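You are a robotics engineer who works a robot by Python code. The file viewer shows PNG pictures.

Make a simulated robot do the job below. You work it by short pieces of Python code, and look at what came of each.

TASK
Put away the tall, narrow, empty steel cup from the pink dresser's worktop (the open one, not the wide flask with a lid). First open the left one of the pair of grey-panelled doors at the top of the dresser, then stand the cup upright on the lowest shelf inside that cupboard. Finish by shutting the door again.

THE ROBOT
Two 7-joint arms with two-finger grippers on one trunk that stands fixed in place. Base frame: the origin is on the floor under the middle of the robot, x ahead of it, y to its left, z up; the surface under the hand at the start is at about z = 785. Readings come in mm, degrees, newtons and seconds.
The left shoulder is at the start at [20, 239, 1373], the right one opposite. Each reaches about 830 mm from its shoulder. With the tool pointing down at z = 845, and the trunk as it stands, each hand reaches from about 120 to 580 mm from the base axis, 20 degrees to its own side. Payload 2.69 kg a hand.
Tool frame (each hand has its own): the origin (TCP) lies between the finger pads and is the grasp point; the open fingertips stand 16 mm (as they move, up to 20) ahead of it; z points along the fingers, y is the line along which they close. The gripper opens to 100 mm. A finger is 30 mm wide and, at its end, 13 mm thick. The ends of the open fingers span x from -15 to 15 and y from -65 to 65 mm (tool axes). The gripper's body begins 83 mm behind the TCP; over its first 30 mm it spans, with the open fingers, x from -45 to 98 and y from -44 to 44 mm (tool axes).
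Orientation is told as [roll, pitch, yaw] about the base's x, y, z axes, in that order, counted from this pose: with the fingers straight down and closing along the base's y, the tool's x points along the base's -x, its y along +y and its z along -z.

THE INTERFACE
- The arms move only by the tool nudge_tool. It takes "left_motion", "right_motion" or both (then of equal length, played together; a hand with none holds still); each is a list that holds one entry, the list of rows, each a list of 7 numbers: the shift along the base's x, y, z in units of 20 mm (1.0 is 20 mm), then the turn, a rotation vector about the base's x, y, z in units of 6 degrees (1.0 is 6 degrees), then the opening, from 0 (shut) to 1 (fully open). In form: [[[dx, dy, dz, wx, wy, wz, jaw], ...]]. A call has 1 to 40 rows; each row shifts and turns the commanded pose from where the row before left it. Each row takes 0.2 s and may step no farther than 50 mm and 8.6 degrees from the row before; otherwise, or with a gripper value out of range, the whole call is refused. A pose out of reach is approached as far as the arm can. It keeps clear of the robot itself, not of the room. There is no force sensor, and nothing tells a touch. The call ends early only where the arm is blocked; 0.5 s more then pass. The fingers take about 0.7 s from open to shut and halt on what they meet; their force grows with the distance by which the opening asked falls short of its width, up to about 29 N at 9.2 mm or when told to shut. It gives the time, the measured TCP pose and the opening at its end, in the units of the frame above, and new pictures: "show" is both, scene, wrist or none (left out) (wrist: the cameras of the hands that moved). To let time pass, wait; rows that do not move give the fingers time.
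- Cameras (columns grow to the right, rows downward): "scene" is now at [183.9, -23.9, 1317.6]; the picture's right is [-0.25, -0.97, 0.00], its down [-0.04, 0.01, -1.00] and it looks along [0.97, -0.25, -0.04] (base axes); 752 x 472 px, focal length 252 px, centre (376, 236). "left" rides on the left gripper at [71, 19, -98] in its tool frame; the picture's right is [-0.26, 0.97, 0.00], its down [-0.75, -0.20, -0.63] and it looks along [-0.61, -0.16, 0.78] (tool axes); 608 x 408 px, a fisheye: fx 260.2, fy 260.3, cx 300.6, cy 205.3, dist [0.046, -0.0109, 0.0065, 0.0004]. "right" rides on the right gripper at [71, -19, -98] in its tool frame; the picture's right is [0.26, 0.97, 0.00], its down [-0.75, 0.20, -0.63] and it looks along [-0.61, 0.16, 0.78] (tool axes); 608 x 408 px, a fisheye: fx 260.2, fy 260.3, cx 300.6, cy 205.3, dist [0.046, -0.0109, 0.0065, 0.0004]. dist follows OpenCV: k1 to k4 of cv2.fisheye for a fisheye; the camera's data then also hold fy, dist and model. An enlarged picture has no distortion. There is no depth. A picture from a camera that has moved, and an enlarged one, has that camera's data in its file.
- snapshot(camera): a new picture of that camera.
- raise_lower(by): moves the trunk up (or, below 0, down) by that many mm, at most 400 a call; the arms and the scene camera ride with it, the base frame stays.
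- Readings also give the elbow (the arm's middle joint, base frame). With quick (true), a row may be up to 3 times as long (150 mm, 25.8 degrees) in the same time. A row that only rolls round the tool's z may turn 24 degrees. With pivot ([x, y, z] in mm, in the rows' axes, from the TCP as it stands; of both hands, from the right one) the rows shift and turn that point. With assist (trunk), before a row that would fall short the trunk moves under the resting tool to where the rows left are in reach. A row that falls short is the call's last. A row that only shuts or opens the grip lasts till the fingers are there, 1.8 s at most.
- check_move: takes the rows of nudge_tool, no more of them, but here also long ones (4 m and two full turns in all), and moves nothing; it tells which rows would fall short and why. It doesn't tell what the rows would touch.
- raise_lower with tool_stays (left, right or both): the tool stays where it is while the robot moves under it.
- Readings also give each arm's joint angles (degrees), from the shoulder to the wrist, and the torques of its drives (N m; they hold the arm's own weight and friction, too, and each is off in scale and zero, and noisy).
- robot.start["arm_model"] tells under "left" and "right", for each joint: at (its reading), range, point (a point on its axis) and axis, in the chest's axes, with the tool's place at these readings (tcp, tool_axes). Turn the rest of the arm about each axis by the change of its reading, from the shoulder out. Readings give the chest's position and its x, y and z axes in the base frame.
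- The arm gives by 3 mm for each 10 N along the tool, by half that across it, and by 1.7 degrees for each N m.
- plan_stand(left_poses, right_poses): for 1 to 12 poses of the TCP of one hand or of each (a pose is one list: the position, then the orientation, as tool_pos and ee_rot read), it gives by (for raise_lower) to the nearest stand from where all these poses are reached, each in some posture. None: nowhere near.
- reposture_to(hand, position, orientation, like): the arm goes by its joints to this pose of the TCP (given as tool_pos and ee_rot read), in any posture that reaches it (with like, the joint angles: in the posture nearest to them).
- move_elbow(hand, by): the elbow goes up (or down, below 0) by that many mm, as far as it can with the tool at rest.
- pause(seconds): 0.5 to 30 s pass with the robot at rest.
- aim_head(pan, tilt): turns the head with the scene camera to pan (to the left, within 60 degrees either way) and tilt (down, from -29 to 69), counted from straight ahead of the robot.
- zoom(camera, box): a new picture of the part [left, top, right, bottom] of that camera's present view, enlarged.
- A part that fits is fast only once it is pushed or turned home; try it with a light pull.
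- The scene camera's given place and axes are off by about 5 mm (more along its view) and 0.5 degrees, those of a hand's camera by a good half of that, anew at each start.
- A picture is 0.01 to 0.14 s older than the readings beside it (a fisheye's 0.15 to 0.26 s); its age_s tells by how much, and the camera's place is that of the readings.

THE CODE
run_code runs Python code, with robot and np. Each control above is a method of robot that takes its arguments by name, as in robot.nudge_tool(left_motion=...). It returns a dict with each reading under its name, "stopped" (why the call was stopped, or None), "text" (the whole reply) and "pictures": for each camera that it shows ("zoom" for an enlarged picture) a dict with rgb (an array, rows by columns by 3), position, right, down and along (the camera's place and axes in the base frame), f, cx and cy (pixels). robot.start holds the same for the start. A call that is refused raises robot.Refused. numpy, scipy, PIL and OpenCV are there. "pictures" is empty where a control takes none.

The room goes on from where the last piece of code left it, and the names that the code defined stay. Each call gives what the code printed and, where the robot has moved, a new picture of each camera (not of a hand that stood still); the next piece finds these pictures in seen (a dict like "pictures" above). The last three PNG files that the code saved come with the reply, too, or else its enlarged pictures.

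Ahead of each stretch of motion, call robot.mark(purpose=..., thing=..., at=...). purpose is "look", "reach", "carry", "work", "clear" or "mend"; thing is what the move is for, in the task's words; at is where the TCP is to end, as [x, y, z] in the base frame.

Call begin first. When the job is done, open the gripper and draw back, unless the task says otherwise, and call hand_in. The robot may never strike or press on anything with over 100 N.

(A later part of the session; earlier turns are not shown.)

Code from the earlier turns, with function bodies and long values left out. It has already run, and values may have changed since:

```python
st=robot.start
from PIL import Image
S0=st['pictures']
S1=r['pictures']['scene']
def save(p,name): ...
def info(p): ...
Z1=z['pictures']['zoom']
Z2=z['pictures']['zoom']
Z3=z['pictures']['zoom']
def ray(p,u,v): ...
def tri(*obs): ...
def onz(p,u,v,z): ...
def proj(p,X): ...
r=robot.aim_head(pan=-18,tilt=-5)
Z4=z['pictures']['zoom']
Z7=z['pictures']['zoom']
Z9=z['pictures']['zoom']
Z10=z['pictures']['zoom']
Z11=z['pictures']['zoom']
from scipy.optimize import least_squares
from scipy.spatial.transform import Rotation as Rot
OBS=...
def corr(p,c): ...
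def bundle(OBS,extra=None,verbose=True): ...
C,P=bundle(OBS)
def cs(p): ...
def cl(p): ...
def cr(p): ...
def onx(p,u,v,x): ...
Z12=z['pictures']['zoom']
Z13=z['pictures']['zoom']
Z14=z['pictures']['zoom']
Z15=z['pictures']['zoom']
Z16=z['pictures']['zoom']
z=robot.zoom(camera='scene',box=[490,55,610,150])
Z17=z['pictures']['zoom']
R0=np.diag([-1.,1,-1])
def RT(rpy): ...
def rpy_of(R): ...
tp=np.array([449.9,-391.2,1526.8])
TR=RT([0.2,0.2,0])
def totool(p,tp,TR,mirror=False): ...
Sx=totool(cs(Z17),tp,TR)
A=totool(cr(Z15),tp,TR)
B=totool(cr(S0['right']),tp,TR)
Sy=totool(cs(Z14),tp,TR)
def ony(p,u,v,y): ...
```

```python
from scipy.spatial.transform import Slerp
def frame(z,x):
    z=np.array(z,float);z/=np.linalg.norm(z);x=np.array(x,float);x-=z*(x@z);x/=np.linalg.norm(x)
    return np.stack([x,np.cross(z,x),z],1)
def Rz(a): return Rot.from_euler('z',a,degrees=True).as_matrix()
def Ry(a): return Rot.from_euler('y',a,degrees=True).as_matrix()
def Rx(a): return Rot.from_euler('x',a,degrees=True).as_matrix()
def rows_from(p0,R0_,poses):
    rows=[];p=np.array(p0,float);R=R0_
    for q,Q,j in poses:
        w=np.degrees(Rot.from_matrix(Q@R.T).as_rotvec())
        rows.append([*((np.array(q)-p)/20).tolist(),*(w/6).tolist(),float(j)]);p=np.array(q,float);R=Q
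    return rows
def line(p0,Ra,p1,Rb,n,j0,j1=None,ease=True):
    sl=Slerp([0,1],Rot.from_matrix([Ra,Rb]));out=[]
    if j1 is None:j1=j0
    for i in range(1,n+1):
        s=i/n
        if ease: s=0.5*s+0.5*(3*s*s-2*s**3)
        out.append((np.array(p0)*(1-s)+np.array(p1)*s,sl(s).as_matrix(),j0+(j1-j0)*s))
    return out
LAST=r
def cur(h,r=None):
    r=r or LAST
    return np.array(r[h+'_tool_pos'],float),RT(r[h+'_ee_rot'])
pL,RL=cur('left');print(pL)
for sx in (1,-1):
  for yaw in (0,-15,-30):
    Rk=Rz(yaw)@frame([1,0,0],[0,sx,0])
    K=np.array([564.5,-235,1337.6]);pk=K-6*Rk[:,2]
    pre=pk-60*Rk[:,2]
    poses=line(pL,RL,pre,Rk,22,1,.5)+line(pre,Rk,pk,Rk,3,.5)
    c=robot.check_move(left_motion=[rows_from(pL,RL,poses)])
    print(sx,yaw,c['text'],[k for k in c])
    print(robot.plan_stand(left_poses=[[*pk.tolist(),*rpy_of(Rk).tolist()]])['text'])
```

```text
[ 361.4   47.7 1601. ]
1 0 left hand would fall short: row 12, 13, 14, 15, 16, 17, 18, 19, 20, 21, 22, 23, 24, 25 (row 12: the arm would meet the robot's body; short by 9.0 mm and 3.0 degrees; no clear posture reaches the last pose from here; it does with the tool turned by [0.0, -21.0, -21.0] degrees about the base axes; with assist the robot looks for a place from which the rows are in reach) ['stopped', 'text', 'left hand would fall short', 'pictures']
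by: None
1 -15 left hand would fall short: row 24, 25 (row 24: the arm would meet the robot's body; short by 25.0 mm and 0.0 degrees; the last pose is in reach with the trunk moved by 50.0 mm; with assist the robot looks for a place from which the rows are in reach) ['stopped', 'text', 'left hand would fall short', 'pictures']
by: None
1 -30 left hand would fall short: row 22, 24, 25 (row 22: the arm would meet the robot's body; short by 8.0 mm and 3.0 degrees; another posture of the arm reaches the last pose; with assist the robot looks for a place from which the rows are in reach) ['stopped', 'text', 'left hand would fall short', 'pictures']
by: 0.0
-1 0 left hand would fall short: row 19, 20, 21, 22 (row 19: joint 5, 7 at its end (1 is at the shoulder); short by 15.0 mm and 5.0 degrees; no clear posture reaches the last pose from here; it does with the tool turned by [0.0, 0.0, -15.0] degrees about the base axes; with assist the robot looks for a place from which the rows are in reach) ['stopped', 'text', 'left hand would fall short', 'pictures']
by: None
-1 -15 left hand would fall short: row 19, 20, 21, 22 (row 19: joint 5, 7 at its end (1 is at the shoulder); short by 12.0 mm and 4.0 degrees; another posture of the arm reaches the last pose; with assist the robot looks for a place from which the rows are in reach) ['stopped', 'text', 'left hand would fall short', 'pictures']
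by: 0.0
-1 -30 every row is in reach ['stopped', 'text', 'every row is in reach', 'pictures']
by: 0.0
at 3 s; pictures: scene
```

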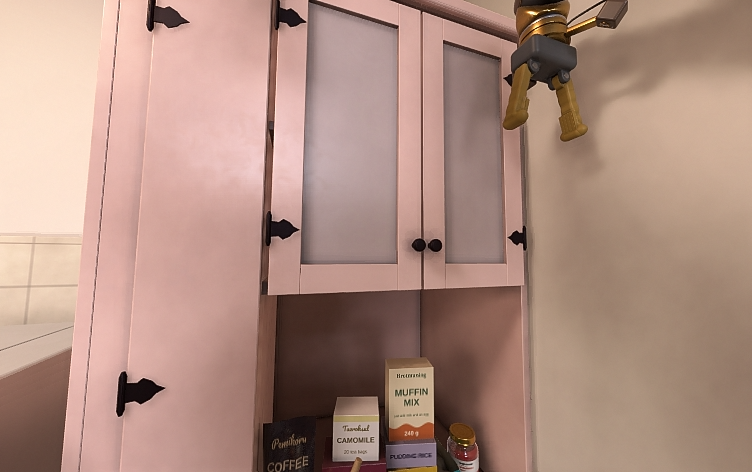

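```python
H=np.array([579.3,4.5,0]);K=np.array([564.5,-235,1337.6])
def door(p,R,a): return H+Rz(-a)@(p-H),Rz(-a)@R
import time
t=time.time()
for sx in (1,-1):
 for dz in (-80,0,60,120,180,240,300):
  out=[]
  for yaw in (0,-10,-15,-20,-25,-30):
    Rk=Rz(yaw)@frame([1,0,0],[0,sx,0])
    pk=K+[0,0,dz]-6*Rk[:,2]
    pre=pk-50*Rk[:,2]
    poses=line(pL,RL,pre,Rk,20,1,.5)+line(pre,Rk,pk,Rk,2,.5)+[(*door(pk,Rk,a),0) for a in np.linspace(0,88,12)[1:]]
    c=robot.check_move(left_motion=[rows_from(pL,RL,poses)])
    tx=c['text']
    out.append((yaw,'OK' if 'every row' in tx else tx[27:].split(';')[0][:90]))
  print(sx,dz,time.time()-t)
  for o in out: print('   ',o)
```

```text
1 -80 9.055588006973267
    (0, ' row 12, 13, 14, 15, 16, 17, 18, 19, 20, 30, 31, 32, 33 (row 12: the arm would meet the ro')
    (-10, " row 17, 18, 19, 20, 22, 27, 28, 29, 30, 31, 32, 33 (row 17: the arm would meet the robot'")
    (-15, ' row 19, 20, 21, 22, 25, 26, 27, 28, 29, 30, 31, 32, 33 (row 19: the arm would meet the ro')
    (-20, ' row 19, 20, 21, 22, 23, 24, 25, 26, 27, 28, 29, 30, 31, 32, 33 (row 19: the arm would mee')
    (-25, ' row 19, 20, 22, 23, 24, 25, 26, 27, 28, 29, 30, 31, 32, 33 (row 19: the arm would meet th')
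    (-30, ' row 19, 20, 22, 23, 24, 25, 26, 27, 28, 29, 30, 31, 32, 33 (row 19: the arm would meet th')
1 0 19.4371657371521
    (0, ' row 11, 12, 13, 14, 15, 16, 17, 18, 19, 20, 21, 22, 31, 32 (row 11: the arm would meet th')
    (-10, " row 19, 20, 21, 22, 27, 28, 29, 30, 31, 32, 33 (row 19: the arm would meet the robot's bo")
    (-15, " row 21, 22, 24, 25, 26, 27, 28, 29, 30, 31, 32, 33 (row 21: the arm would meet the robot'")
    (-20, " row 22, 23, 24, 25, 26, 27, 28, 29, 30, 31, 32, 33 (row 22: the arm would meet the robot'")
    (-25, ' row 21, 22, 23, 24, 25, 26, 27, 28, 29, 30, 31, 32, 33 (row 21: the arm would meet the ro')
    (-30, ' row 20, 21, 22, 23, 24, 25, 26, 27, 28, 29, 30, 31, 32, 33 (row 20: the arm would meet th')
1 60 27.846231698989868
    (0, " row 11, 12, 13, 14, 15, 16, 17, 18, 19, 20, 21, 22 (row 11: the arm would meet the robot'")
    (-10, " row 20, 21, 22, 27, 28, 29, 30, 31, 32, 33 (row 20: the arm would meet the robot's body")
    (-15, " row 25, 26, 27, 28, 29, 30, 31, 32, 33 (row 25: the arm would meet the robot's body")
    (-20, ' row 24, 25, 26, 27, 28, 29, 30, 31, 32, 33 (row 24: joint 5 at its end (1 is at the shoul')
    (-25, ' row 24, 25, 26, 27, 28, 29, 30, 31, 32, 33 (row 24: joint 5 at its end (1 is at the shoul')
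    (-30, " row 23, 24, 25, 26, 27, 28, 29, 30, 31, 32, 33 (row 23: the arm would meet the robot's bo")
1 120 36.06060004234314
    (0, " row 11, 12, 13, 14, 15, 16, 17, 18, 19, 20, 21, 22 (row 11: the arm would meet the robot'")
    (-10, " row 14, 15, 16, 17, 18, 19, 20, 21, 22 (row 14: the arm would meet the robot's body")
    (-15, ' row 26, 27, 28 (row 26: joint 5 at its end (1 is at the shoulder)')
    (-20, ' row 25, 26, 27 (row 25: joint 5 at its end (1 is at the shoulder)')
    (-25, ' row 25, 26 (row 25: joint 5 at its end (1 is at the shoulder)')
    (-30, ' row 24, 25, 26, 27 (row 24: joint 5 at its end (1 is at the shoulder)')
1 180 42.80715775489807
    (0, " row 11, 12, 13, 14, 15, 16, 17, 18, 19, 20, 21, 22 (row 11: the arm would meet the robot'")
    (-10, " row 15, 16, 17, 18, 19, 20, 21, 22 (row 15: the arm would meet the robot's body")
    (-15, 'OK')
    (-20, 'OK')
    (-25, 'OK')
    (-30, 'OK')
1 240 50.053035736083984
    (0, ' row 10, 11, 12, 13, 14, 15, 16, 17, 18, 19, 20, 21, 22 (row 10: the arm would meet the ro')
    (-10, " row 14, 15, 16, 17, 18, 19, 20, 21, 22 (row 14: the arm would meet the robot's body")
    (-15, " row 20, 21, 22 (row 20: the arm would meet the robot's body")
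    (-20, 'OK')
    (-25, 'OK')
    (-30, 'OK')
1 300 57.274078369140625
    (0, ' row 8, 9, 10, 11, 12, 13, 14, 15, 16, 17, 18, 19, 20, 21, 22 (row 8: the arm would meet t')
    (-10, " row 12, 13, 14, 15, 16, 17, 18, 19, 20, 21, 22 (row 12: the arm would meet the robot's bo")
    (-15, " row 21, 22 (row 21: the arm would meet the robot's body")
    (-20, " row 22 (row 22: the arm would meet the robot's body")
    (-25, 'OK')
    (-30, 'OK')
-1 -80 63.99163818359375
    (0, ' row 16, 17, 18, 19, 20, 27 (row 16: joint 5, 7 at its end (1 is at the shoulder)')
    (-10, ' row 16, 17, 18, 19, 20 (row 16: joint 5, 7 at its end (1 is at the shoulder)')
    (-15, ' row 16, 17, 18, 19, 20 (row 16: joint 5, 7 at its end (1 is at the shoulder)')
    (-20, 'OK')
    (-25, 'OK')
    (-30, 'OK')
-1 0 70.67845439910889
    (0, ' row 17, 18, 19, 20 (row 17: joint 5, 7 at its end (1 is at the shoulder)')
    (-10, ' row 17, 18, 19, 20 (row 17: joint 5, 7 at its end (1 is at the shoulder)')
    (-15, ' row 17, 18, 19, 20 (row 17: joint 5, 7 at its end (1 is at the shoulder)')
    (-20, ' row 17, 18, 19, 20 (row 17: joint 5, 7 at its end (1 is at the shoulder)')
    (-25, 'OK')
    (-30, 'OK')
-1 60 77.48873353004456
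    (0, ' row 14, 15, 16, 17, 18, 19, 20 (row 14: joint 1, 7 at its end (1 is at the shoulder)')
    (-10, ' row 18, 19, 20 (row 18: joint 5, 7 at its end (1 is at the shoulder)')
    (-15, ' row 18, 19, 20 (row 18: joint 5, 7 at its end (1 is at the shoulder)')
    (-20, ' row 18, 19, 20 (row 18: joint 5, 7 at its end (1 is at the shoulder)')
    (-25, 'OK')
    (-30, 'OK')
-1 120 85.0072979927063
    (0, " row 18, 19, 20 (row 18: the arm would meet the robot's body")
    (-10, ' row 19, 20 (row 19: joint 5, 7 at its end (1 is at the shoulder)')
    (-15, ' row 19, 20 (row 19: joint 5, 7 at its end (1 is at the shoulder)')
    (-20, ' row 20 (row 20: joint 5, 7 at its end (1 is at the shoulder)')
    (-25, ' row 20 (row 20: joint 5, 7 at its end (1 is at the shoulder)')
    (-30, 'OK')
-1 180 91.58556532859802
    (0, " row 17, 18, 19, 20 (row 17: the arm would meet the robot's body")
    (-10, " row 20, 21, 22 (row 20: the arm would meet the robot's body")
    (-15, 'OK')
    (-20, 'OK')
    (-25, 'OK')
    (-30, 'OK')
-1 240 98.25026106834412
    (0, " row 17, 18, 19, 20, 22 (row 17: the arm would meet the robot's body")
    (-10, ' row 17, 18, 19, 20, 21, 22, 23, 24, 25, 26 (row 17: joint 1, 2, 7 at its end (1 is at the')
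    (-15, ' row 17, 18, 19, 20, 21 (row 17: joint 1, 7 at its end (1 is at the shoulder)')
    (-20, ' row 17, 18, 19, 20 (row 17: joint 1, 7 at its end (1 is at the shoulder)')
    (-25, ' row 17, 18, 19, 20 (row 17: joint 1, 7 at its end (1 is at the shoulder)')
    (-30, 'OK')
-1 300 105.32576537132263
    (0, " row 17, 18, 19, 20, 21, 22 (row 17: the arm would meet the robot's body")
    (-10, " row 19, 20, 21, 22 (row 19: the arm would meet the robot's body")
    (-15, " row 20, 21, 22 (row 20: the arm would meet the robot's body")
    (-20, " row 21, 22 (row 21: the arm would meet the robot's body")
    (-25, ' row 19, 20, 21, 22, 23, 24, 25, 26 (row 19: joint 1, 2, 7 at its end (1 is at the shoulde')
    (-30, 'OK')
at 3 s; pictures: scene
```

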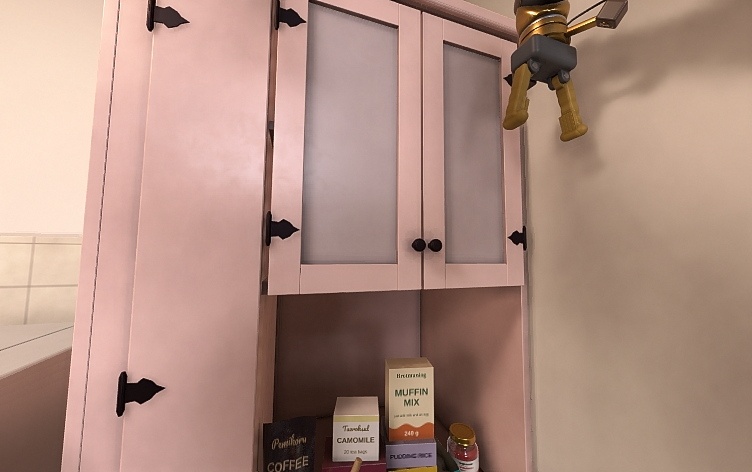

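```python
AM=st['arm_model']
CH=np.array([46.6,-0.1,1370.7]);CR=Ry(np.degrees(0.0342))
def fk(h,q,dz=0,full=False):
    m=AM[h];R=np.eye(3);t=np.zeros(3);pts=[];axs=[]
    for i in range(7):
        a=np.array(m['axis'][i]);a=a/np.linalg.norm(a);p=np.array(m['point'][i])
        pts.append(R@p+t);axs.append(R@a)
        Q=Rot.from_rotvec(a*np.radians(q[i]-m['at'][i])).as_matrix()
        t=R@(p-Q@p)+t;R=R@Q
    T=R@np.array(m['tcp'])+t;TRr=R@np.array(m['tool_axes']).T
    o=CH+CR@np.array([0,0,-dz])
    if full: return o+CR@T,CR@TRr,np.array([o+CR@p for p in pts]),np.array([CR@a for a in axs])
    return o+CR@T,CR@TRr
print(fk('left',st['left_joint angles'])[0],fk('right',st['right_joint angles'])[0])
def ik(h,p,R,q0,dz=0,n=40,ns=None):
    q=np.array(q0,float);lo,hi=np.array(AM[h]['range']).T
    for it in range(n):
        T,Q,pts,axs=fk(h,q,dz,True)
        e=np.r_[(p-T)/200,Rot.from_matrix(R@Q.T).as_rotvec()]
        if np.linalg.norm(e)<2e-4 and it>2:break
        J=np.vstack([np.cross(axs,T-pts).T/200,axs.T])
        Jp=J.T@np.linalg.inv(J@J.T+1e-4*np.eye(6))
        d=Jp@e
        if ns is not None and it<2: d=d+(np.eye(7)-Jp@J)@ns(q)
        d*=min(1,0.4/np.abs(d).max())
        q=np.clip(q+np.degrees(d),lo,hi)
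    return q,np.linalg.norm(e)
rng=np.random.default_rng(0)
def family(h,p,R,dz,n=60):
    lo,hi=np.array(AM[h]['range']).T;out=[]
    for i in range(n):
        q,e=ik(h,p,R,rng.uniform(lo,hi),dz)
        if e<1e-3: out.append(np.r_[q,fk(h,q,dz,True)[2][3]])
    out=np.array(out);return out[np.lexsort((out[:,2],np.sign(out[:,5])))] if len(out) else out
np.set_printoptions(suppress=True,linewidth=160)
def mid(h):
    lo,hi=np.array(AM[h]['range']).T
    return lambda q:-0.25*np.sign(q-(lo+hi)/2)*np.abs((q-(lo+hi)/2)/((hi-lo)/2))**3
for sx,dz,yaw in((1,180,-18),(-1,180,-18),(-1,0,-25)):
    Rk=Rz(yaw)@frame([1,0,0],[0,sx,0]);pk=K-6*Rk[:,2];pre=pk-50*Rk[:,2]
    poses=line(pL-[0,0,dz],RL,pre,Rk,20,1,.5)+line(pre,Rk,pk,Rk,2,.5)+[(*door(pk,Rk,a),0) for a in np.linspace(0,88,12)[1:]]
    q=np.array(st['left_joint angles']);print(sx,dz,yaw)
    for i,(p,R,j) in enumerate(poses):
        q,e=ik('left',p,R,q,dz,ns=mid('left'))
        if i%3==0 or i==32: print(i,np.round(q),round(e,3),np.round(fk('left',q,dz,True)[2][[3,5]]).tolist())
print('wall',onz(cs(S1),622,343,785),onz(cs(S1),492,422,80))
print('oven knob',tri((cs(S1),40,160),(cl(S0['left']),406,83)),tri((cs(S1),113,235),(cl(S0['left']),422,94)))
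print('oven knob swap',tri((cs(S1),40,160),(cl(S0['left']),422,94)),tri((cs(S1),113,235),(cl(S0['left']),406,83)))
```

```text
[ 361.81789331   47.79631275 1601.12092005] [ 448.98510785 -391.83001156 1525.87884224]
1 180 -18
0 [ 161.    1.   55.   56.  -21. -111.   42.] 0.0 [[165.0, 218.0, 1488.0], [357.0, 33.0, 1623.0]]
3 [ 159.   -3.   62.   57.  -35. -107.   37.] 0.0 [[169.0, 194.0, 1483.0], [337.0, -21.0, 1606.0]]
6 [159.  -8.  66.  61. -50. -97.  30.] 0.0 [[166.0, 169.0, 1480.0], [309.0, -79.0, 1569.0]]
9 [158. -11.  70.  69. -67. -86.  26.] 0.0 [[169.0, 149.0, 1473.0], [285.0, -123.0, 1512.0]]
12 [154. -14.  71.  77. -89. -76.  25.] 0.0 [[182.0, 136.0, 1462.0], [277.0, -148.0, 1446.0]]
15 [ 149.  -15.   70.   82. -111.  -68.   25.] 0.0 [[205.0, 126.0, 1444.0], [288.0, -155.0, 1387.0]]
18 [ 144.  -16.   68.   83. -129.  -62.   24.] 0.0 [[229.0, 122.0, 1424.0], [310.0, -155.0, 1346.0]]
21 [ 135.  -20.   65.   69. -135.  -55.   18.] 0.0 [[255.0, 104.0, 1388.0], [364.0, -170.0, 1338.0]]
24 [ 135.    2.   75.  102. -155.  -48.   25.] 0.0 [[274.0, 220.0, 1411.0], [312.0, -67.0, 1338.0]]
27 [ 120.   25.   89.  120. -157.  -29.    7.] 0.0 [[303.0, 347.0, 1340.0], [306.0, 48.0, 1338.0]]
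30 [ 132.   42.   72.  122. -130.   17.  -20.] 0.0 [[239.0, 434.0, 1353.0], [347.0, 155.0, 1338.0]]
32 [ 142.   43.   53.  113. -138.   52.  -13.] 0.0 [[209.0, 442.0, 1375.0], [398.0, 214.0, 1338.0]]
-1 180 -18
0 [ 161.    2.   54.   57.  -19. -109.   47.] 0.0 [[165.0, 229.0, 1489.0], [360.0, 47.0, 1623.0]]
3 [159.   7.  62.  64. -24. -95.  60.] 0.0 [[171.0, 251.0, 1485.0], [352.0, 45.0, 1607.0]]
6 [157.  11.  67.  76. -33. -74.  77.] 0.0 [[177.0, 271.0, 1482.0], [337.0, 35.0, 1573.0]]
9 [157.  10.  67.  87. -48. -50. 101.] 0.0 [[176.0, 269.0, 1482.0], [320.0, 9.0, 1519.0]]
12 [165.  -1.  55.  94. -70. -27. 141.] 0.0 [[144.0, 211.0, 1496.0], [309.0, -35.0, 1455.0]]
15 [ 132.   -0.   85.   92. -128.  -63.  172.] 0.0 [[280.0, 207.0, 1402.0], [308.0, -91.0, 1394.0]]
18 [ 112.  -10.   98.   85. -156.  -79.  172.] 0.0 [[327.0, 155.0, 1308.0], [314.0, -141.0, 1348.0]]
21 [ 110.  -16.   97.   69. -161.  -70.  172.] 0.0 [[322.0, 123.0, 1291.0], [364.0, -170.0, 1338.0]]
24 [ 103.    2.  106.  102. -158.  -62.  166.] 0.0 [[352.0, 220.0, 1265.0], [312.0, -67.0, 1338.0]]
27 [  91.   18.  119.  120. -138.  -46.  145.] 0.0 [[351.0, 313.0, 1207.0], [306.0, 48.0, 1338.0]]
30 [ 93.  40. 116. 122. -63. -23.  81.] 0.0 [[301.0, 425.0, 1216.0], [347.0, 155.0, 1338.0]]
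32 [ 84.  43. 127. 113. -28. -46.  47.] 0.0 [[289.0, 442.0, 1178.0], [398.0, 214.0, 1338.0]]
-1 0 -25
0 [ 162.    4.   55.   60.  -18. -108.   48.] 0.0 [[166.0, 235.0, 1671.0], [361.0, 47.0, 1798.0]]
3 [159.  10.  63.  73. -25. -90.  62.] 0.0 [[178.0, 269.0, 1664.0], [355.0, 48.0, 1760.0]]
6 [155.  15.  67.  89. -37. -65.  80.] 0.0 [[193.0, 296.0, 1652.0], [344.0, 42.0, 1696.0]]
9 [155.  13.  61. 103. -56. -35. 108.] 0.0 [[194.0, 284.0, 1654.0], [331.0, 21.0, 1610.0]]
12 [170. -19.  35. 110. -28.  12. 115.] 0.198 [[123.0, 115.0, 1659.0], [331.0, -17.0, 1490.0]]
15 [156. -22.  44. 107.  26.  40.  63.] 0.0 [[184.0, 101.0, 1628.0], [321.0, -66.0, 1422.0]]
18 [127. -16.  57.  98.  22.  68.  42.] 0.0 [[298.0, 124.0, 1534.0], [326.0, -113.0, 1353.0]]
21 [110. -16.  64.  82.  12.  65.  30.] 0.0 [[332.0, 124.0, 1460.0], [373.0, -146.0, 1338.0]]
24 [108.   2.  69. 109.  -7.  56.  30.] 0.0 [[355.0, 224.0, 1457.0], [330.0, -49.0, 1338.0]]
27 [103.  24.  72. 125. -30.  31.  35.] 0.0 [[345.0, 343.0, 1424.0], [330.0, 57.0, 1338.0]]
30 [ 66.  41. 112. 124. -49. -24.  38.] 0.0 [[283.0, 431.0, 1270.0], [373.0, 154.0, 1338.0]]
32 [ 64.  46. 117. 115. -26. -51.  18.] 0.0 [[266.0, 452.0, 1273.0], [422.0, 205.0, 1338.0]]
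wall [ 295.7 -507.5  785. ] [ 307.1 -496.8   80. ]
oven knob (array([ 457.3,  264. , 1132.2]), [1.7, 1.7]) (array([555.6, 369.9, 954.3]), [4.5, 4.5])
oven knob swap (array([ 496.6,  306.2, 1115.6]), [0.5, 0.5]) (array([498.1, 308.1, 999.7]), [1.1, 1.1])
at 3 s; pictures: none, as the robot has not moved
```

```python
OBS.update({
'pvA':[('s',Z17,458,102),('r',S0['right'],179,303)],
'pvB':[('s',Z17,302,53),('r',S0['right'],411,330)],
'padN':[('s',Z17,484,280),('r',Z15,402,296)],
'padF':[('s',Z17,419,312),('r',Z15,403,421)],
})
def extra(C,P):
    t=lambda n:TR.T@(P[n]-tp)
    return np.array([(t('pvA')[1]+t('pvB')[1])/1.0,(t('padN')[0]+t('padF')[0])/1.0])
C,P=bundle(OBS,extra)
from PIL import ImageDraw
def circ(c,r,ax,n=48):
    ax=np.array(ax,float);ax/=np.linalg.norm(ax);u=np.cross(ax,[0.1,0.3,0.9]);u/=np.linalg.norm(u);v=np.cross(ax,u)
    t=np.linspace(0,2*np.pi,n+1)[:,None];return np.array(c)+r*(np.cos(t)*u+np.sin(t)*v)
def overlay(p,curves,name,gain=1.0,scale=1):
    im=Image.fromarray((255*(p['rgb']/255.)**(1/gain)).astype(np.uint8))
    if scale!=1: im=im.resize((im.width*scale,im.height*scale),Image.LANCZOS)
    d=ImageDraw.Draw(im)
    cols=['lime','cyan','yellow','red','magenta']
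    for i,c in enumerate(curves):
        uv=(proj(p,c)+0.5)*scale-0.5; d.line([tuple(x) for x in uv],fill=cols[i%5],width=1)
    im.save(name)
kR=P['knobR'];xd=np.mean([P[n][0] for n in('doorBR','jointR','rdoorBL','jointRR')]);print(xd)
cv=[circ(kR,9,[1,0,0]),circ(kR+[2.5,0,0],11.4,[1,0,0]),circ(kR+[7,0,0],11.4,[1,0,0]),circ([xd,kR[1],kR[2]],5.8,[1,0,0])]
overlay(cr(Z12),cv,'o1.png',1.8)
kL=onx(cs(Z10),272,157,kR[0]);print(kL)
cv+=[cv[0][:2]]+[c+kL-kR for c in cv]
overlay(cs(Z13),cv,'o2.png',1.8)
```

```text
s [ 2.99  3.68 -1.53 -0.19  0.17 -0.15]
l [-1.24 -0.99  0.2   0.12 -0.14 -0.02]
r [ 2.44  1.32 -3.33 -0.18  0.05  0.18]
cup [465.2 -28.7 918.1] [0.3, 0.7, 0.9]
sugar [372.  -33.4 875.6] [0.4, 0.5, 0.3]
nutmeg [ 387.8 -125.7  889.3] [0.5, 0.6, 0.6]
vanilla [ 497.7 -153.   898.8] [0.2, 0.3, 0.2]
honey [542.2   1.9 915.1] [0.1, 0.7, 0.8]
spoon [ 548.7 -129.5  985.3] [0.7, 0.5, 0.4]
hingetip [ 578.1  -40.5 1359. ] [0.2, 0.3, 0.2]
doorBL [ 579.1    1.8 1262.6] [0.1, 0.5, 0.5]
jointL [ 579.3  -42.5 1262.4] [0.4, 0.3, 0.3]
innerL [ 580.2  -43.  1306. ] [0.2, 0.0, 0.2]
pinB [ 577.4    4.2 1333.5] [0.2, 0.4, 0.5]
pinT [ 577.9    4.  1384.9] [0.2, 0.2, 0.2]
rdoorBL [ 579.9 -252.4 1261.1] [0.4, 0.4]
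doorBR [ 579.5 -247.7 1261.6] [0.0, 0.0]
jointRR [ 579.4 -296.8 1261. ] [0.3, 0.3]
jointR [ 579.1 -203.2 1261.8] [0.2, 0.2]
innerRR [ 579.5 -297.6 1305.5] [0.1, 0.1]
knobR [ 558.4 -266.7 1338.3] [0.6, 0.6]
pvA [ 437.9 -423.5 1599.4] [0.2, 0.2]
pvB [ 438.2 -359.4 1599.5] [0.1, 0.1]
padN [ 439.9 -434.3 1545.5] [0.0, 0.0]
padF [ 460.2 -434.1 1545.9] [0.3, 0.3]
579.475212182434
[ 558.4 -234.9 1338.8]
at 3 s; pictures: o1.png, o2.png
```

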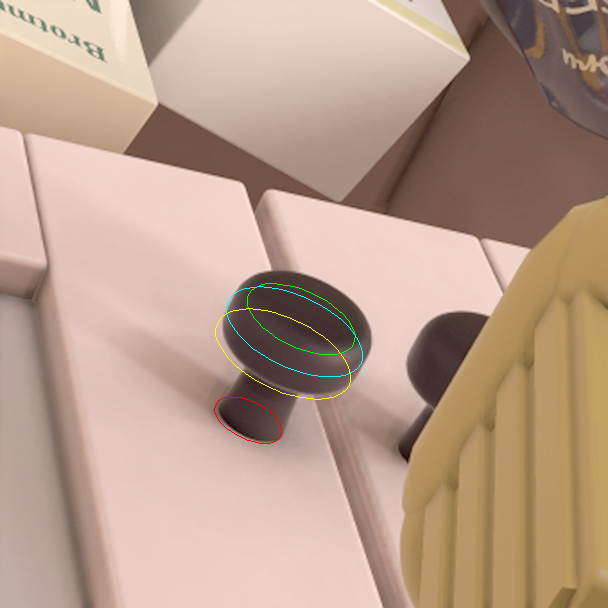

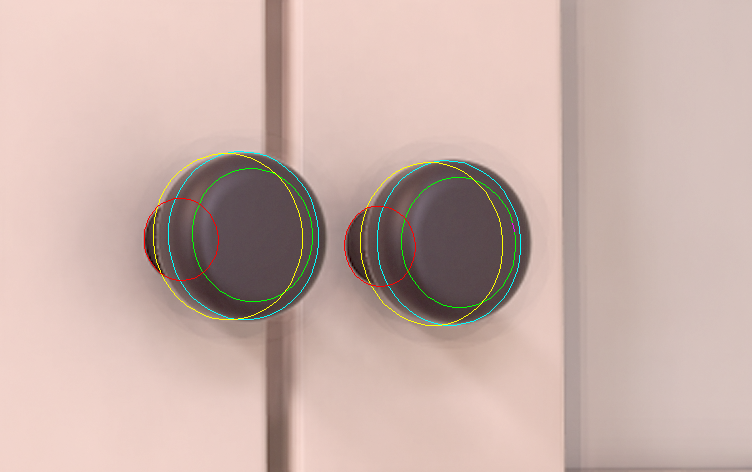

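```python
H=np.array([577.7,4.1,0]);K=np.array([561.0,-234.8,1338.8])
yaw=-18
Rk=Rz(yaw)@frame([1,0,0],[0,-1,0]);pk=K-6.3*Rk[:,2];pre=pk-50*Rk[:,2]
print(pk,pre)
F=family('left',pre,Rk,0,50);print(np.round(F))
q0=np.array(st['left_joint angles'])
for q1 in F[(F[:,5]>0)&(np.abs(F[:,4])<90)][::4]:
    q1=q1[:7]
    path=[fk('left',q0+(q1-q0)*s) for s in np.linspace(0,1,21)[1:]]
    print(np.round(q1),np.round([p for p,R in path[1::3]]).tolist())
    poses=[(p,R,.5) for p,R in path]+line(pre,Rk,pk,Rk,2,.5)+[(*door(pk,Rk,a),0) for a in np.linspace(0,88,12)[1:]]
    print(robot.check_move(left_motion=[rows_from(pL,RL,poses)])['text'])
```

```text
[ 555.00834395 -232.85319294 1338.8       ] [ 507.45551813 -217.40234322 1338.8       ]
[[ 110.  -17.   69.   91. -164.  -82. -154.  331.  120. 1458.]
 [  73.  -13.   99.   91.  164.  -82.  167.  337.  138. 1281.]
 [  69.  -14.  102.   91.  161.  -81.  163.  330.  135. 1263.]
 [  49.  -21.  119.   91.  145.  -71.  142.  268.   99. 1186.]
 [ 101.  -14.   76.   91.    8.   85.   16.  345.  133. 1417.]
 [  97.  -13.   80.   91.    4.   85.   12.  349.  137. 1396.]
 [  95.  -13.   81.   91.    3.   85.   10.  350.  138. 1390.]
 [  80.  -12.   93.   91.  -10.   84.   -6.  347.  142. 1315.]
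 [  80.  -12.   94.   91.  -10.   84.   -6.  346.  142. 1313.]
 [  60.  -16.  110.   91.  -27.   77.  -26.  307.  122. 1224.]]
[101. -14.  76.  91.   8.  85.  16.] [[408.0, -27.0, 1553.0], [451.0, -136.0, 1498.0], [475.0, -224.0, 1465.0], [494.0, -278.0, 1445.0], [511.0, -292.0, 1423.0], [520.0, -269.0, 1387.0], [507.0, -217.0, 1339.0]]
every row is in reach
[ 80. -12.  94.  91. -10.  84.  -6.] [[413.0, -29.0, 1543.0], [452.0, -144.0, 1475.0], [464.0, -240.0, 1437.0], [470.0, -299.0, 1425.0], [485.0, -313.0, 1418.0], [504.0, -281.0, 1393.0], [507.0, -217.0, 1339.0]]
every row is in reach
at 3 s; pictures: scene
```

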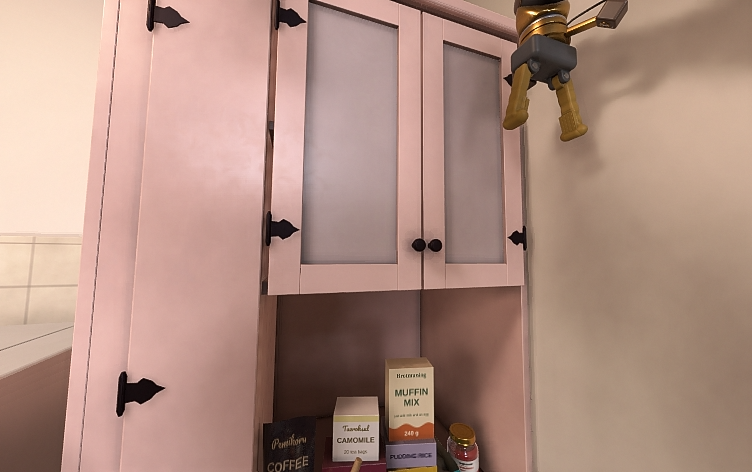

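```python
def shaped(h,q0,q1,track,ss,dz=0,w=(1,1,1,1,.15,.15,.15)):
    out=[];lo,hi=np.array(AM[h]['range']).T;w=np.array(w)
    for s in ss:
        qr=q0+(q1-q0)*s;pt=track(s)
        f=lambda q:np.r_[(fk(h,q,dz)[0]-pt)*3,(q-qr)/w*0.1]
        q=least_squares(f,np.clip(qr,lo+4.1,hi-4.1),bounds=(lo+4,hi-4)).x
        out.append(q)
    return np.array(out)
def resample(poses,p0,Ra,j0,dmax=38,amax=7.0,ramp=2.0,nmin=1):
    # dense poses -> rows of even pace with soft start and end
    Ps=np.array([p0]+[p for p,_,_ in poses]);Rs=Rot.from_matrix([Ra]+[R for _,R,_ in poses]);Js=np.array([j0]+[j for *_,j in poses])
    d=np.linalg.norm(np.diff(Ps,axis=0),axis=1);a=np.degrees((Rs[1:]*Rs[:-1].inv()).magnitude())
    u=np.r_[0,np.cumsum(np.maximum(np.maximum(d/dmax,a/amax),1e-6))]
    n=max(nmin,int(np.ceil(u[-1]+ramp)))
    t=np.arange(n)+.5;v=np.minimum(1,np.minimum(t,n-t)/max(ramp,1e-3));uu=np.cumsum(v)/v.sum()*u[-1];uu=np.minimum(uu,u[-1])
    sl=Slerp(u,Rs)
    return [(np.array([np.interp(x,u,Ps[:,k]) for k in range(3)]),sl(x).as_matrix(),float(np.interp(x,u,Js))) for x in uu]
q1,_=ik('left',pre,Rk,[101,-14,76,91,8,85,16])
ss=np.linspace(0,1,31)[1:]
trk=lambda s:pL+(pre-pL)*np.array([s,1-(1-s)**1.5,s])
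Q=shaped('left',q0,q1,trk,ss)
for q in Q[::3]: 
    T,R_,pts,_=fk('left',q,0,True);print(np.round(q),np.round(T),np.round(pts[3]),np.round(pts[5]))
dense=[(*fk('left',q),1-0.5*min(1,s*1.3)) for q,s in zip(Q,ss)];dense[-1]=(pre,Rk,.5)
appL=resample(dense,pL,RL,1.0);print(len(appL))
poses=appL+line(pre,Rk,pk,Rk,1,.5)+[(*door(pk,Rk,a),0) for a in (15,30,45,60,75,88,75,60,45,30,15,0)]
print(len(poses));print(robot.check_move(left_motion=[rows_from(pL,RL,poses)])['text'])
```

```text
[ 163.    3.   52.   61.  -16. -105.   43.] [ 366.   35. 1592.] [ 160.  234. 1673.] [ 359.   48. 1797.]
[162.   8.  55.  73. -13. -86.  40.] [ 381.   -4. 1566.] [ 163.  262. 1671.] [ 361.   57. 1761.]
[159.  13.  57.  83. -11. -66.  37.] [ 395.  -39. 1540.] [ 177.  288. 1662.] [ 371.   66. 1714.]
[154.  17.  58.  92.  -8. -47.  34.] [ 410.  -73. 1514.] [ 200.  307. 1646.] [ 382.   70. 1657.]
[148.  18.  60.  99.  -6. -27.  32.] [ 425. -104. 1487.] [ 228.  316. 1625.] [ 388.   65. 1597.]
[140.  18.  62. 105.  -3.  -7.  29.] [ 439. -133. 1461.] [ 259.  313. 1601.] [ 386.   50. 1537.]
[132.  15.  65. 108.  -1.  12.  26.] [ 454. -159. 1435.] [ 290.  297. 1572.] [ 376.   25. 1482.]
[124.  10.  68. 109.   2.  32.  23.] [ 469. -181. 1409.] [ 319.  269. 1537.] [ 361.   -8. 1433.]
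[115.   3.  71. 107.   4.  52.  21.] [ 483. -199. 1382.] [ 341.  228. 1496.] [ 342.  -51. 1391.]
[107.  -6.  74. 100.   6.  72.  18.] [ 498. -213. 1356.] [ 351.  176. 1449.] [ 322. -107. 1356.]
22
35
every row is in reach
at 3 s; pictures: scene
```

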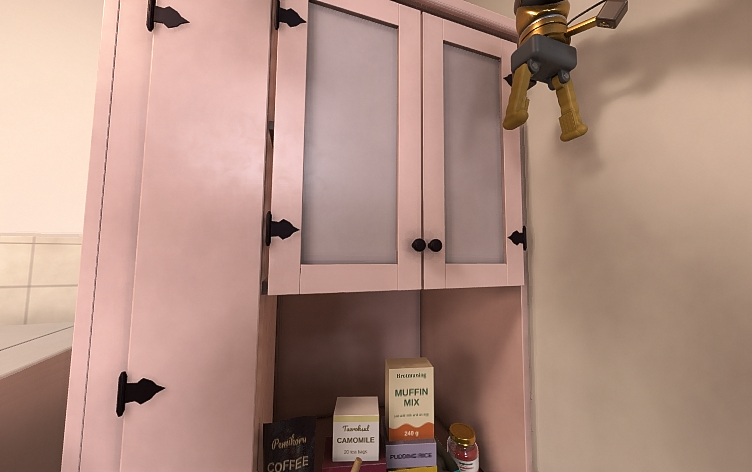

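```python
pR,RR=cur('right')
def Rcup(th,yw,up=1):
    z=[np.cos(np.radians(th)),0,-np.sin(np.radians(th))]
    return Rz(yw)@frame(z,[0,0,up])
for up in(1,-1):
  for th in (30,42):
    for nm,p,yw in(('cup',np.array([465,-28.7,875]),8),('shelf',np.array([665,-140,1370]),8)):
        R=Rcup(th,yw,up)
        F=family('right',p,R,0,24);print(up,th,nm,robot.plan_stand(right_poses=[[*p.tolist(),*rpy_of(R).tolist()]])['text']);print(np.round(F[::2]))
```

```text
1 30 cup by: -100.0
[[  77.  -23.    7.   84. -162.  -71.  -11.  322. -110. 1269.]
 [  50.   15.   65.   84.  160.  -70.  -64.  275. -296. 1152.]
 [  24.   17.  103.   84.  143.  -57.  -90.  173. -308. 1083.]
 [  -2.   -1.  147.   84.  133.  -33. -127.   48. -216. 1048.]
 [  62.    7.   46.   84.   -9.   74.  132.  315. -256. 1196.]
 [  34.   18.   88.   84.  -31.   63.  100.  215. -313. 1107.]
 [  -3.   -1.  147.   84.  -47.   32.   52.   47. -215. 1048.]]
1 30 shelf by: 0.0
[[ 149.   -4.    9.   95. -164.   -7.  -16.  238. -211. 1628.]
 [ 149.   -7.    6.   95.   -5.    7. -172.  236. -197. 1628.]
 [ 149.   -7.    6.   95.   -5.    7. -172.  236. -197. 1628.]
 [  68.   19.  145.   95.   25.   86.   30.  338. -325. 1271.]]
1 42 cup by: 0.0
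[[  84.  -23.    9.   88.   22.   56.  168.  332. -109. 1305.]
 [  62.   12.   55.   88.    2.   66.  118.  317. -280. 1203.]
 [  58.   15.   63.   88.   -2.   66.  112.  301. -294. 1184.]
 [  11.   10.  128.   88.  -24.   54.   56.  119. -272. 1058.]]
1 42 shelf by: 0.0
[[ 148.   -8.    5.   85.   12.  -14.  172.  240. -192. 1623.]
 [ 148.   -3.   10.   85.  164.   14.   15.  244. -216. 1624.]
 [ 148.   -3.   10.   85.  164.   14.   15.  244. -216. 1624.]
 [ 101.   31.   99.   85.   62.   72.   49.  328. -381. 1426.]
 [  73.   14.  147.   85.   30.   96.   26.  352. -303. 1300.]]
-1 30 cup by: -100.0
[[  24.   17.  103.   84.  143.  -57.   89.  172. -308. 1082.]
 [  77.  -23.    7.   84.   18.   71.  -11.  322. -110. 1269.]
 [  77.  -22.    8.   84.   18.   71.  -12.  323. -112. 1269.]
 [  68.   -0.   35.   84.   -2.   75.  -38.  329. -222. 1222.]
 [  28.   18.   97.   84.  -34.   59.  -86.  191. -311. 1093.]
 [  18.   16.  111.   84.  -40.   53.  -96.  148. -300. 1071.]
 [  -2.   -1.  146.   84.  -47.   33. -126.   50. -218. 1048.]]
-1 30 shelf by: 0.0
[[ 149.   -4.    9.   95. -164.   -7.  164.  238. -211. 1628.]
 [ 102.   36.   93.   95. -130.  -63.   61.  316. -404. 1425.]
 [ -66.  145. -104.   95.   55.   54. -111.  304. -400. 1474.]
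 [ 148.   -1.   12.   95.   34.    9.  -37.  241. -226. 1627.]
 [  89.   34.  111.   95.   43.   71. -128.  327. -395. 1372.]]
-1 42 cup by: 0.0
[[  84.  -23.    9.   88. -158.  -56.  168.  332. -109. 1305.]
 [  12.   10.  127.   88.  157.  -54.   57.  122. -274. 1059.]
 [   1.   -2.  147.   88.  153.  -46.   36.   66. -213. 1049.]
 [  84.  -23.    9.   88.   22.   56.  -12.  332. -109. 1305.]
 [  57.   15.   63.   88.   -2.   66.  -69.  301. -295. 1183.]]
-1 42 shelf by: 0.0
[[ 148.   -5.    8.   85.   -7.  -13.    7.  243. -208. 1624.]
 [ 147.  -23.  -13.   85. -114.   24.  132.  234. -119. 1603.]
 [ 148.   -3.   10.   85.  164.   14. -165.  244. -216. 1624.]
 [ 100.   31.  101.   85.   61.   73. -132.  330. -380. 1421.]]
at 3 s; pictures: scene
```

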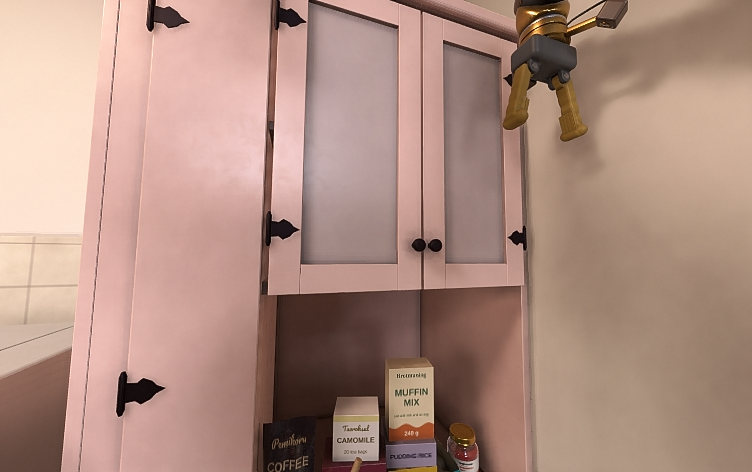

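```python
robot.mark(purpose="reach",thing="knob of the left grey-panelled door",at=np.round(pk,1).tolist())
r=robot.nudge_tool(left_motion=[rows_from(pL,RL,appL)],show='both')
LAST=r;print(r['text'])
A1=r['pictures']
print(pre,rpy_of(Rk))
def zoom_at(cam,X,half,name=None,pic=None):
    p=pic or robot.snapshot(camera=cam)['pictures'][cam]
    u,v=proj(p,X)[0];h,w=p['rgb'].shape[:2]
    hx,hy=(half*1.59,half) if cam=='scene' else (half,half)
    b=[int(max(0,u-hx)),int(max(0,v-hy)),int(min(w,u+hx)),int(min(h,v+hy))]
    z=robot.zoom(camera=cam,box=b)['pictures']['zoom']
    if name: save(z,name)
    return z
Z18=zoom_at('left',K,70,'z18.png');Z19=zoom_at('scene',K,60,'z19.png');Z20=zoom_at('right',K,50,'z20.png')
```

```text
time: 8.8
left_tool_pos: [505.6, -218.0, 1339.3]
left_ee_rot: [-90.2, -0.2, 72.1]
left_finger_gap: 49.9
left_joint angles: [112.8, -18.3, 66.4, 91.0, 18.6, 82.1, 29.3]
left_joint torques: [14.54, 5.28, 8.42, -2.48, -0.59, 0.56, 0.0]
left_elbow: [299.3, 115.0, 1476.0]
right_tool_pos: [449.1, -391.4, 1526.8]
right_ee_rot: [0.2, 0.2, 0.0]
right_finger_gap: 100.0
right_joint angles: [157.9, 0.5, -32.4, 61.6, 11.9, -98.5, -28.7]
right_joint torques: [13.29, -3.02, -1.48, -6.45, -0.03, -0.05, 0.03]
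right_elbow: [164.2, -261.5, 1663.6]
left joints allow a turn about the tool's z of: [0.0, -180.0]
trunk travel left (down, up): [-600.0, 90.0]
chest position: [23.9, -0.4, 1374.0]
chest axes: [[0.9999, 0.0, -0.0172], [0.0, 1.0, 0.0001], [0.0172, -0.0001, 0.9999]]
head pan, tilt: [-18.1, -5.0]
[ 507.45551813 -217.40234322 1338.8       ] [-90.   0.  72.]
at 9 s; pictures: scene, left, z18.png, z19.png, z20.png
```

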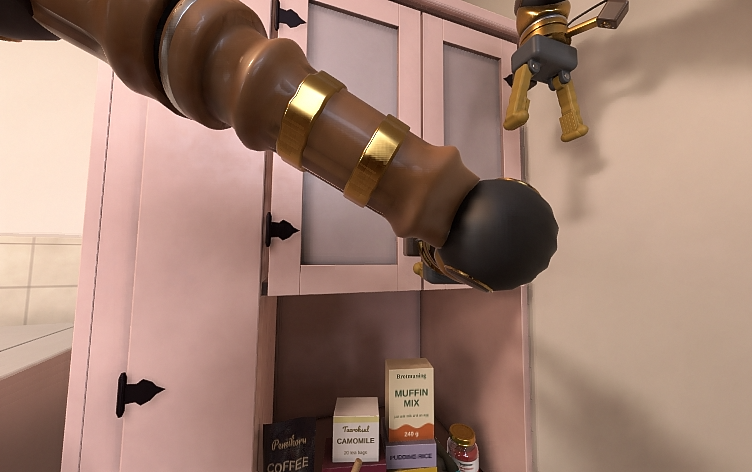

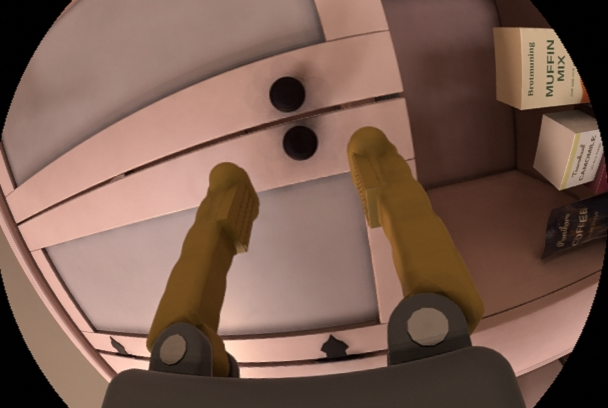

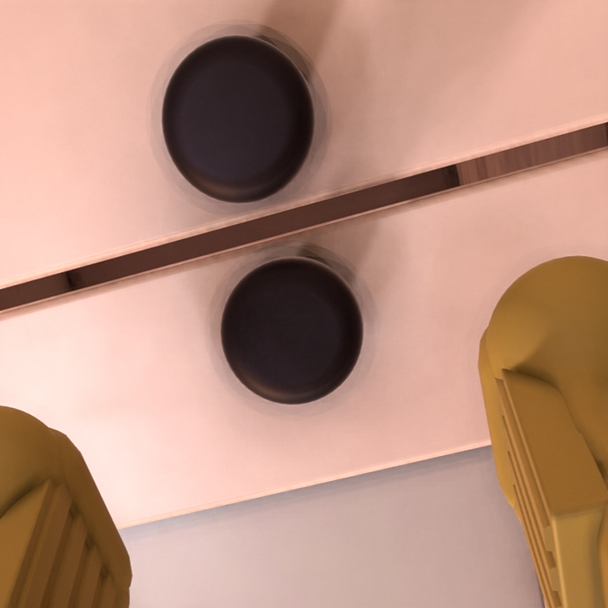

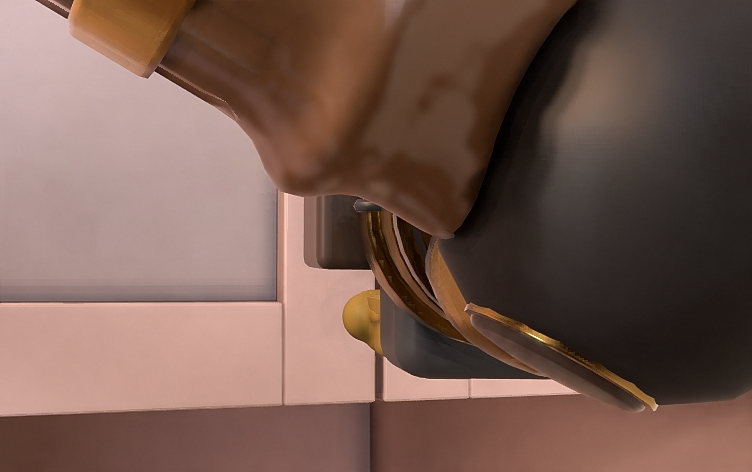

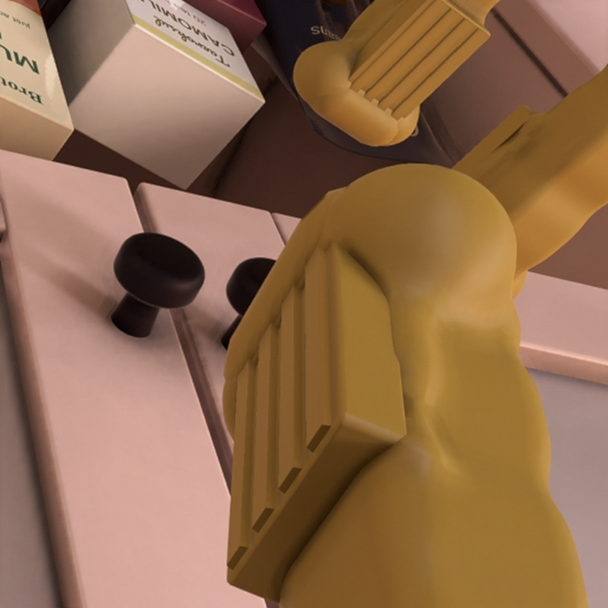

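```python
Z21=robot.zoom(camera='left',box=[310,15,450,175])['pictures']['zoom'];save(Z21,'z21.png')
Z22=robot.zoom(camera='left',box=[290,290,410,390])['pictures']['zoom'];save(Z22,'z22.png')
Z23=robot.zoom(camera='left',box=[190,110,420,270])['pictures']['zoom'];save(Z23,'z23.png')
print(proj(cl(Z18),[K,K+[0,-31.8,-.5]]))
print(proj(cl(Z21),[P[n] for n in('doorBR','rdoorBL','jointR','jointRR','innerRR')]))
print(proj(cl(Z22),[P[n] for n in('hingetip','innerL','pinB','pinT')]))
print(proj(cr(Z20),[P[n] for n in('doorBR','rdoorBL','jointR')]))
```

```text
[[315.15525479 339.74645473]
 [268.42718153 133.84480527]]
[[341.14024464 382.38469543]
 [340.6456851  360.97774162]
 [356.5508119  563.05877025]
 [323.1614754  140.25574645]
 [117.60701815 201.99225928]]
[[192.13381866 221.23073122]
 [416.30153388 180.51510284]
 [329.96127463 343.37774276]
 [127.40199998 359.35620103]]
[[140.95510794 183.23052597]
 [126.15969608 180.3083732 ]
 [271.73487745 212.59958077]]
at 9 s; pictures: z21.png, z22.png, z23.png
```

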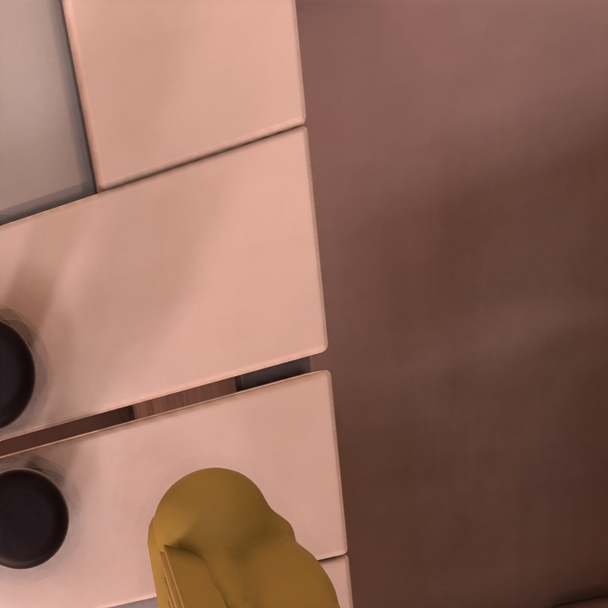

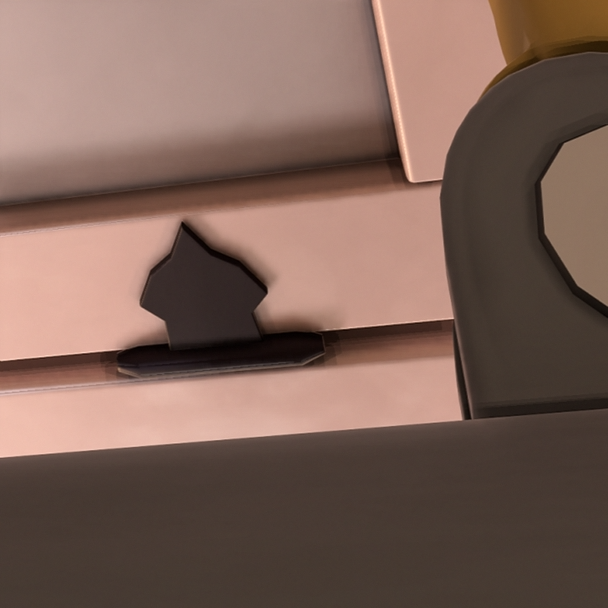

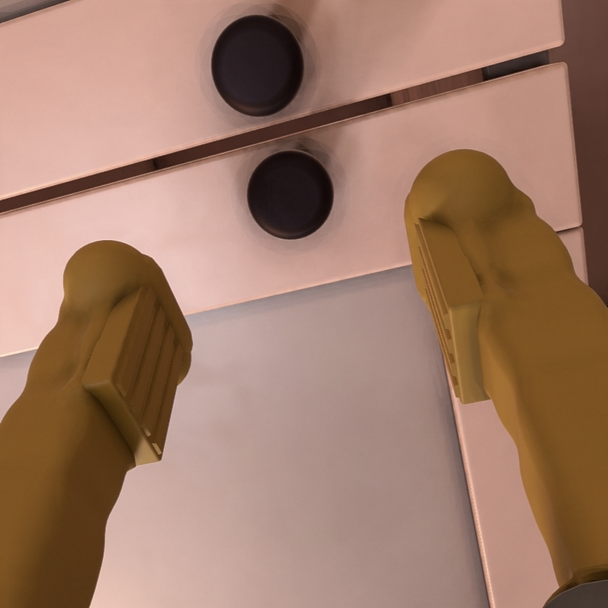

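```python
OBS['doorBR']+=[('l',Z21,329,370)];OBS['rdoorBL']+=[('l',Z21,327,351)];OBS['jointR']+=[('l',Z21,346,554)]
OBS['jointRR']+=[('l',Z21,305,125)];OBS['innerRR']+=[('l',Z21,101,190)]
OBS['hingetip']+=[('l',Z22,183,222)];OBS['innerL']+=[('l',Z22,410,182)];OBS['pinB']+=[('l',Z22,325,345)];OBS['pinT']+=[('l',Z22,118,361)]
OBS['knobR']=[('s',Z13,448,241),('r',Z12,297,332),('l',Z18,238,119)]
OBS['knobL']=[('s',Z13,243.5,237),('l',Z18,292,330.5)]
tpA,TRA=cur('left')
def perp(p,u,v,X):
    o,d=ray(p,u,v);e=X-o;return e-d*(e@d)
def mirror_tri(p,tp_,TR_,a,b,p2=None):
    A=totool(p,tp_,TR_,True);B=totool(p2 or p,tp_,TR_)
    oa,da=ray(A,*a);ob,db=ray(B,*b);n=np.cross(da,db);n/=np.linalg.norm(n)
    t=np.linalg.lstsq(np.stack([da,-db],1),ob-oa,rcond=None)[0]
    return (oa+t[0]*da+ob+t[1]*db)/2,(ob-oa)@n
def extra(C,P):
    t=lambda n:TR.T@(P[n]-tp)
    out=[(t('pvA')[1]+t('pvB')[1])/1.0,(t('padN')[0]+t('padF')[0])/1.0]
    p=corr(Z23,C['l'])
    n_,e1=mirror_tri(p,tpA,TRA,(113,381),(449,306));f_,e2=mirror_tri(p,tpA,TRA,(161,458),(463,402))
    out+=[e1/.4,e2/.4,(n_[0]+f_[0])/1.5]
    pv=(t('pvA')*[1,-1,1]+t('pvB'))/2
    p=totool(corr(A1['left'],C['l']),tpA,TRA)
    out+=list(perp(p,173,349,pv*[1,-1,1])/.6)+list(perp(p,427,325,pv)/.6)
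    return np.array(out)
C,P=bundle(OBS,extra)
print(np.round(extra(C,P),2))
p=cl(Z23)
for a,b in(((113,381),(449,306)),((161,458),(463,402)),((141,286),(416,219)),((107,281),(461,200))): print(mirror_tri(p,tpA,TRA,a,b))
```

```text
s [ 2.58  3.36 -1.57 -0.03  0.17 -0.15]
l [ 1.89  0.78  2.89  0.19 -0.44  0.14]
r [ 2.39  2.14 -4.32 -0.26  0.04  0.17]
cup [466.4 -28.5 919.2] [0.4, 0.6, 0.8]
sugar [373.3 -33.1 876.3] [0.2, 0.2, 0.1]
nutmeg [ 389.  -125.4  890.1] [0.6, 0.8, 0.7]
vanilla [ 498.7 -152.8  900.1] [0.2, 0.2, 0.0]
honey [543.2   1.9 916.7] [0.4, 0.9, 0.7]
spoon [ 549.5 -129.3  986.6] [0.6, 0.6, 0.6]
hingetip [ 578.7  -39.9 1360.2] [0.2, 0.4, 0.3, 0.1]
doorBL [ 579.9    2.2 1263.9] [0.1, 0.5, 0.6]
jointL [ 580.   -42.1 1263.7] [0.3, 0.2, 0.3]
innerL [ 580.8  -42.4 1307.2] [0.3, 0.1, 0.3, 0.4]
pinB [ 578.1    4.7 1334.7] [0.2, 0.3, 0.6, 0.4]
pinT [ 578.4    4.6 1386.3] [0.2, 0.3, 0.3, 0.1]
rdoorBL [ 580.5 -252.2 1262.7] [0.3, 0.5, 0.2]
doorBR [ 580.2 -247.7 1263. ] [0.1, 0.1, 0.2]
jointRR [ 580.  -296.8 1262.7] [0.4, 0.2, 0.3]
jointR [ 579.9 -203.2 1263.2] [0.2, 0.2, 0.2]
innerRR [ 580.1 -297.5 1307. ] [0.1, 0.0, 0.1]
knobR [ 561.3 -266.5 1340.2] [0.2, 0.1, 0.3]
pvA [ 437.5 -423.3 1601.1] [0.2, 0.2]
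pvB [ 438.  -359.6 1601.1] [0.3, 0.3]
padN [ 439.8 -434.2 1547.2] [0.1, 0.1]
padF [ 460.2 -434.  1547.6] [0.3, 0.3]
knobL [ 561.  -234.4 1340.2] [0.1, 0.1]
[-0.   -0.08  1.48 -0.    0.02  0.05  0.06  0.29 -0.05  0.26 -0.29]
(array([ 10.19578547,  27.25070409, -20.2683249 ]), np.float64(0.592807077598309))
(array([-10.1726557 ,  27.37643804, -19.91100577]), np.float64(-0.0013890282450682585))
(array([12.42485421, 26.32437378,  3.89815928]), np.float64(0.29271976982695913))
(array([11.5370856 , 35.16712677,  9.59593782]), np.float64(-0.7702432851861467))
at 9 s; pictures: none, as the robot has not moved
```

```python
H=np.array([578.3,4.6,0]);K=P['knobL'].copy()
pk=np.array([555.8,-232.2,1340.2])
p,R=cur('left')
poses=line(p,R,pk,Rk,5,.5,.42)
r=robot.nudge_tool(left_motion=[rows_from(p,R,poses)],show='wrist');LAST=r;print(r['text'])
Z24=robot.zoom(camera='left',box=[210,110,410,280])['pictures']['zoom'];save(Z24,'z24.png')
Z25=zoom_at('right',K,45,'z25.png')
print(proj(cl(Z24),[K,P['knobR']]))
```

```text
time: 10.4
left_tool_pos: [555.7, -231.2, 1340.4]
left_ee_rot: [-90.1, 0.3, 72.3]
left_finger_gap: 41.3
left_joint angles: [107.5, -18.9, 67.3, 78.6, 15.1, 73.4, 24.5]
left_joint torques: [15.46, 4.22, 8.39, -2.71, -0.7, 0.34, -0.04]
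left_elbow: [305.7, 109.7, 1452.2]
right_tool_pos: [450.5, -391.9, 1527.9]
right_ee_rot: [0.2, 0.1, 0.0]
right_finger_gap: 100.0
right_joint angles: [157.9, 0.6, -32.5, 61.4, 11.9, -98.6, -28.7]
right_joint torques: [13.19, -3.42, -1.46, -6.61, -0.03, -0.11, 0.03]
right_elbow: [163.1, -257.4, 1663.2]
left joints allow a turn about the tool's z of: [0.0, -150.0]
trunk travel left (down, up): [-600.0, 90.0]
chest position: [24.1, -0.3, 1373.1]
chest axes: [[0.9999, 0.0, -0.0172], [0.0, 1.0, 0.0001], [0.0172, -0.0001, 0.9999]]
head pan, tilt: [-18.1, -5.0]
[[265.69042419 280.81085858]
 [214.82685228  87.89861716]]
at 10 s; pictures: scene, left, z24.png, z25.png
```

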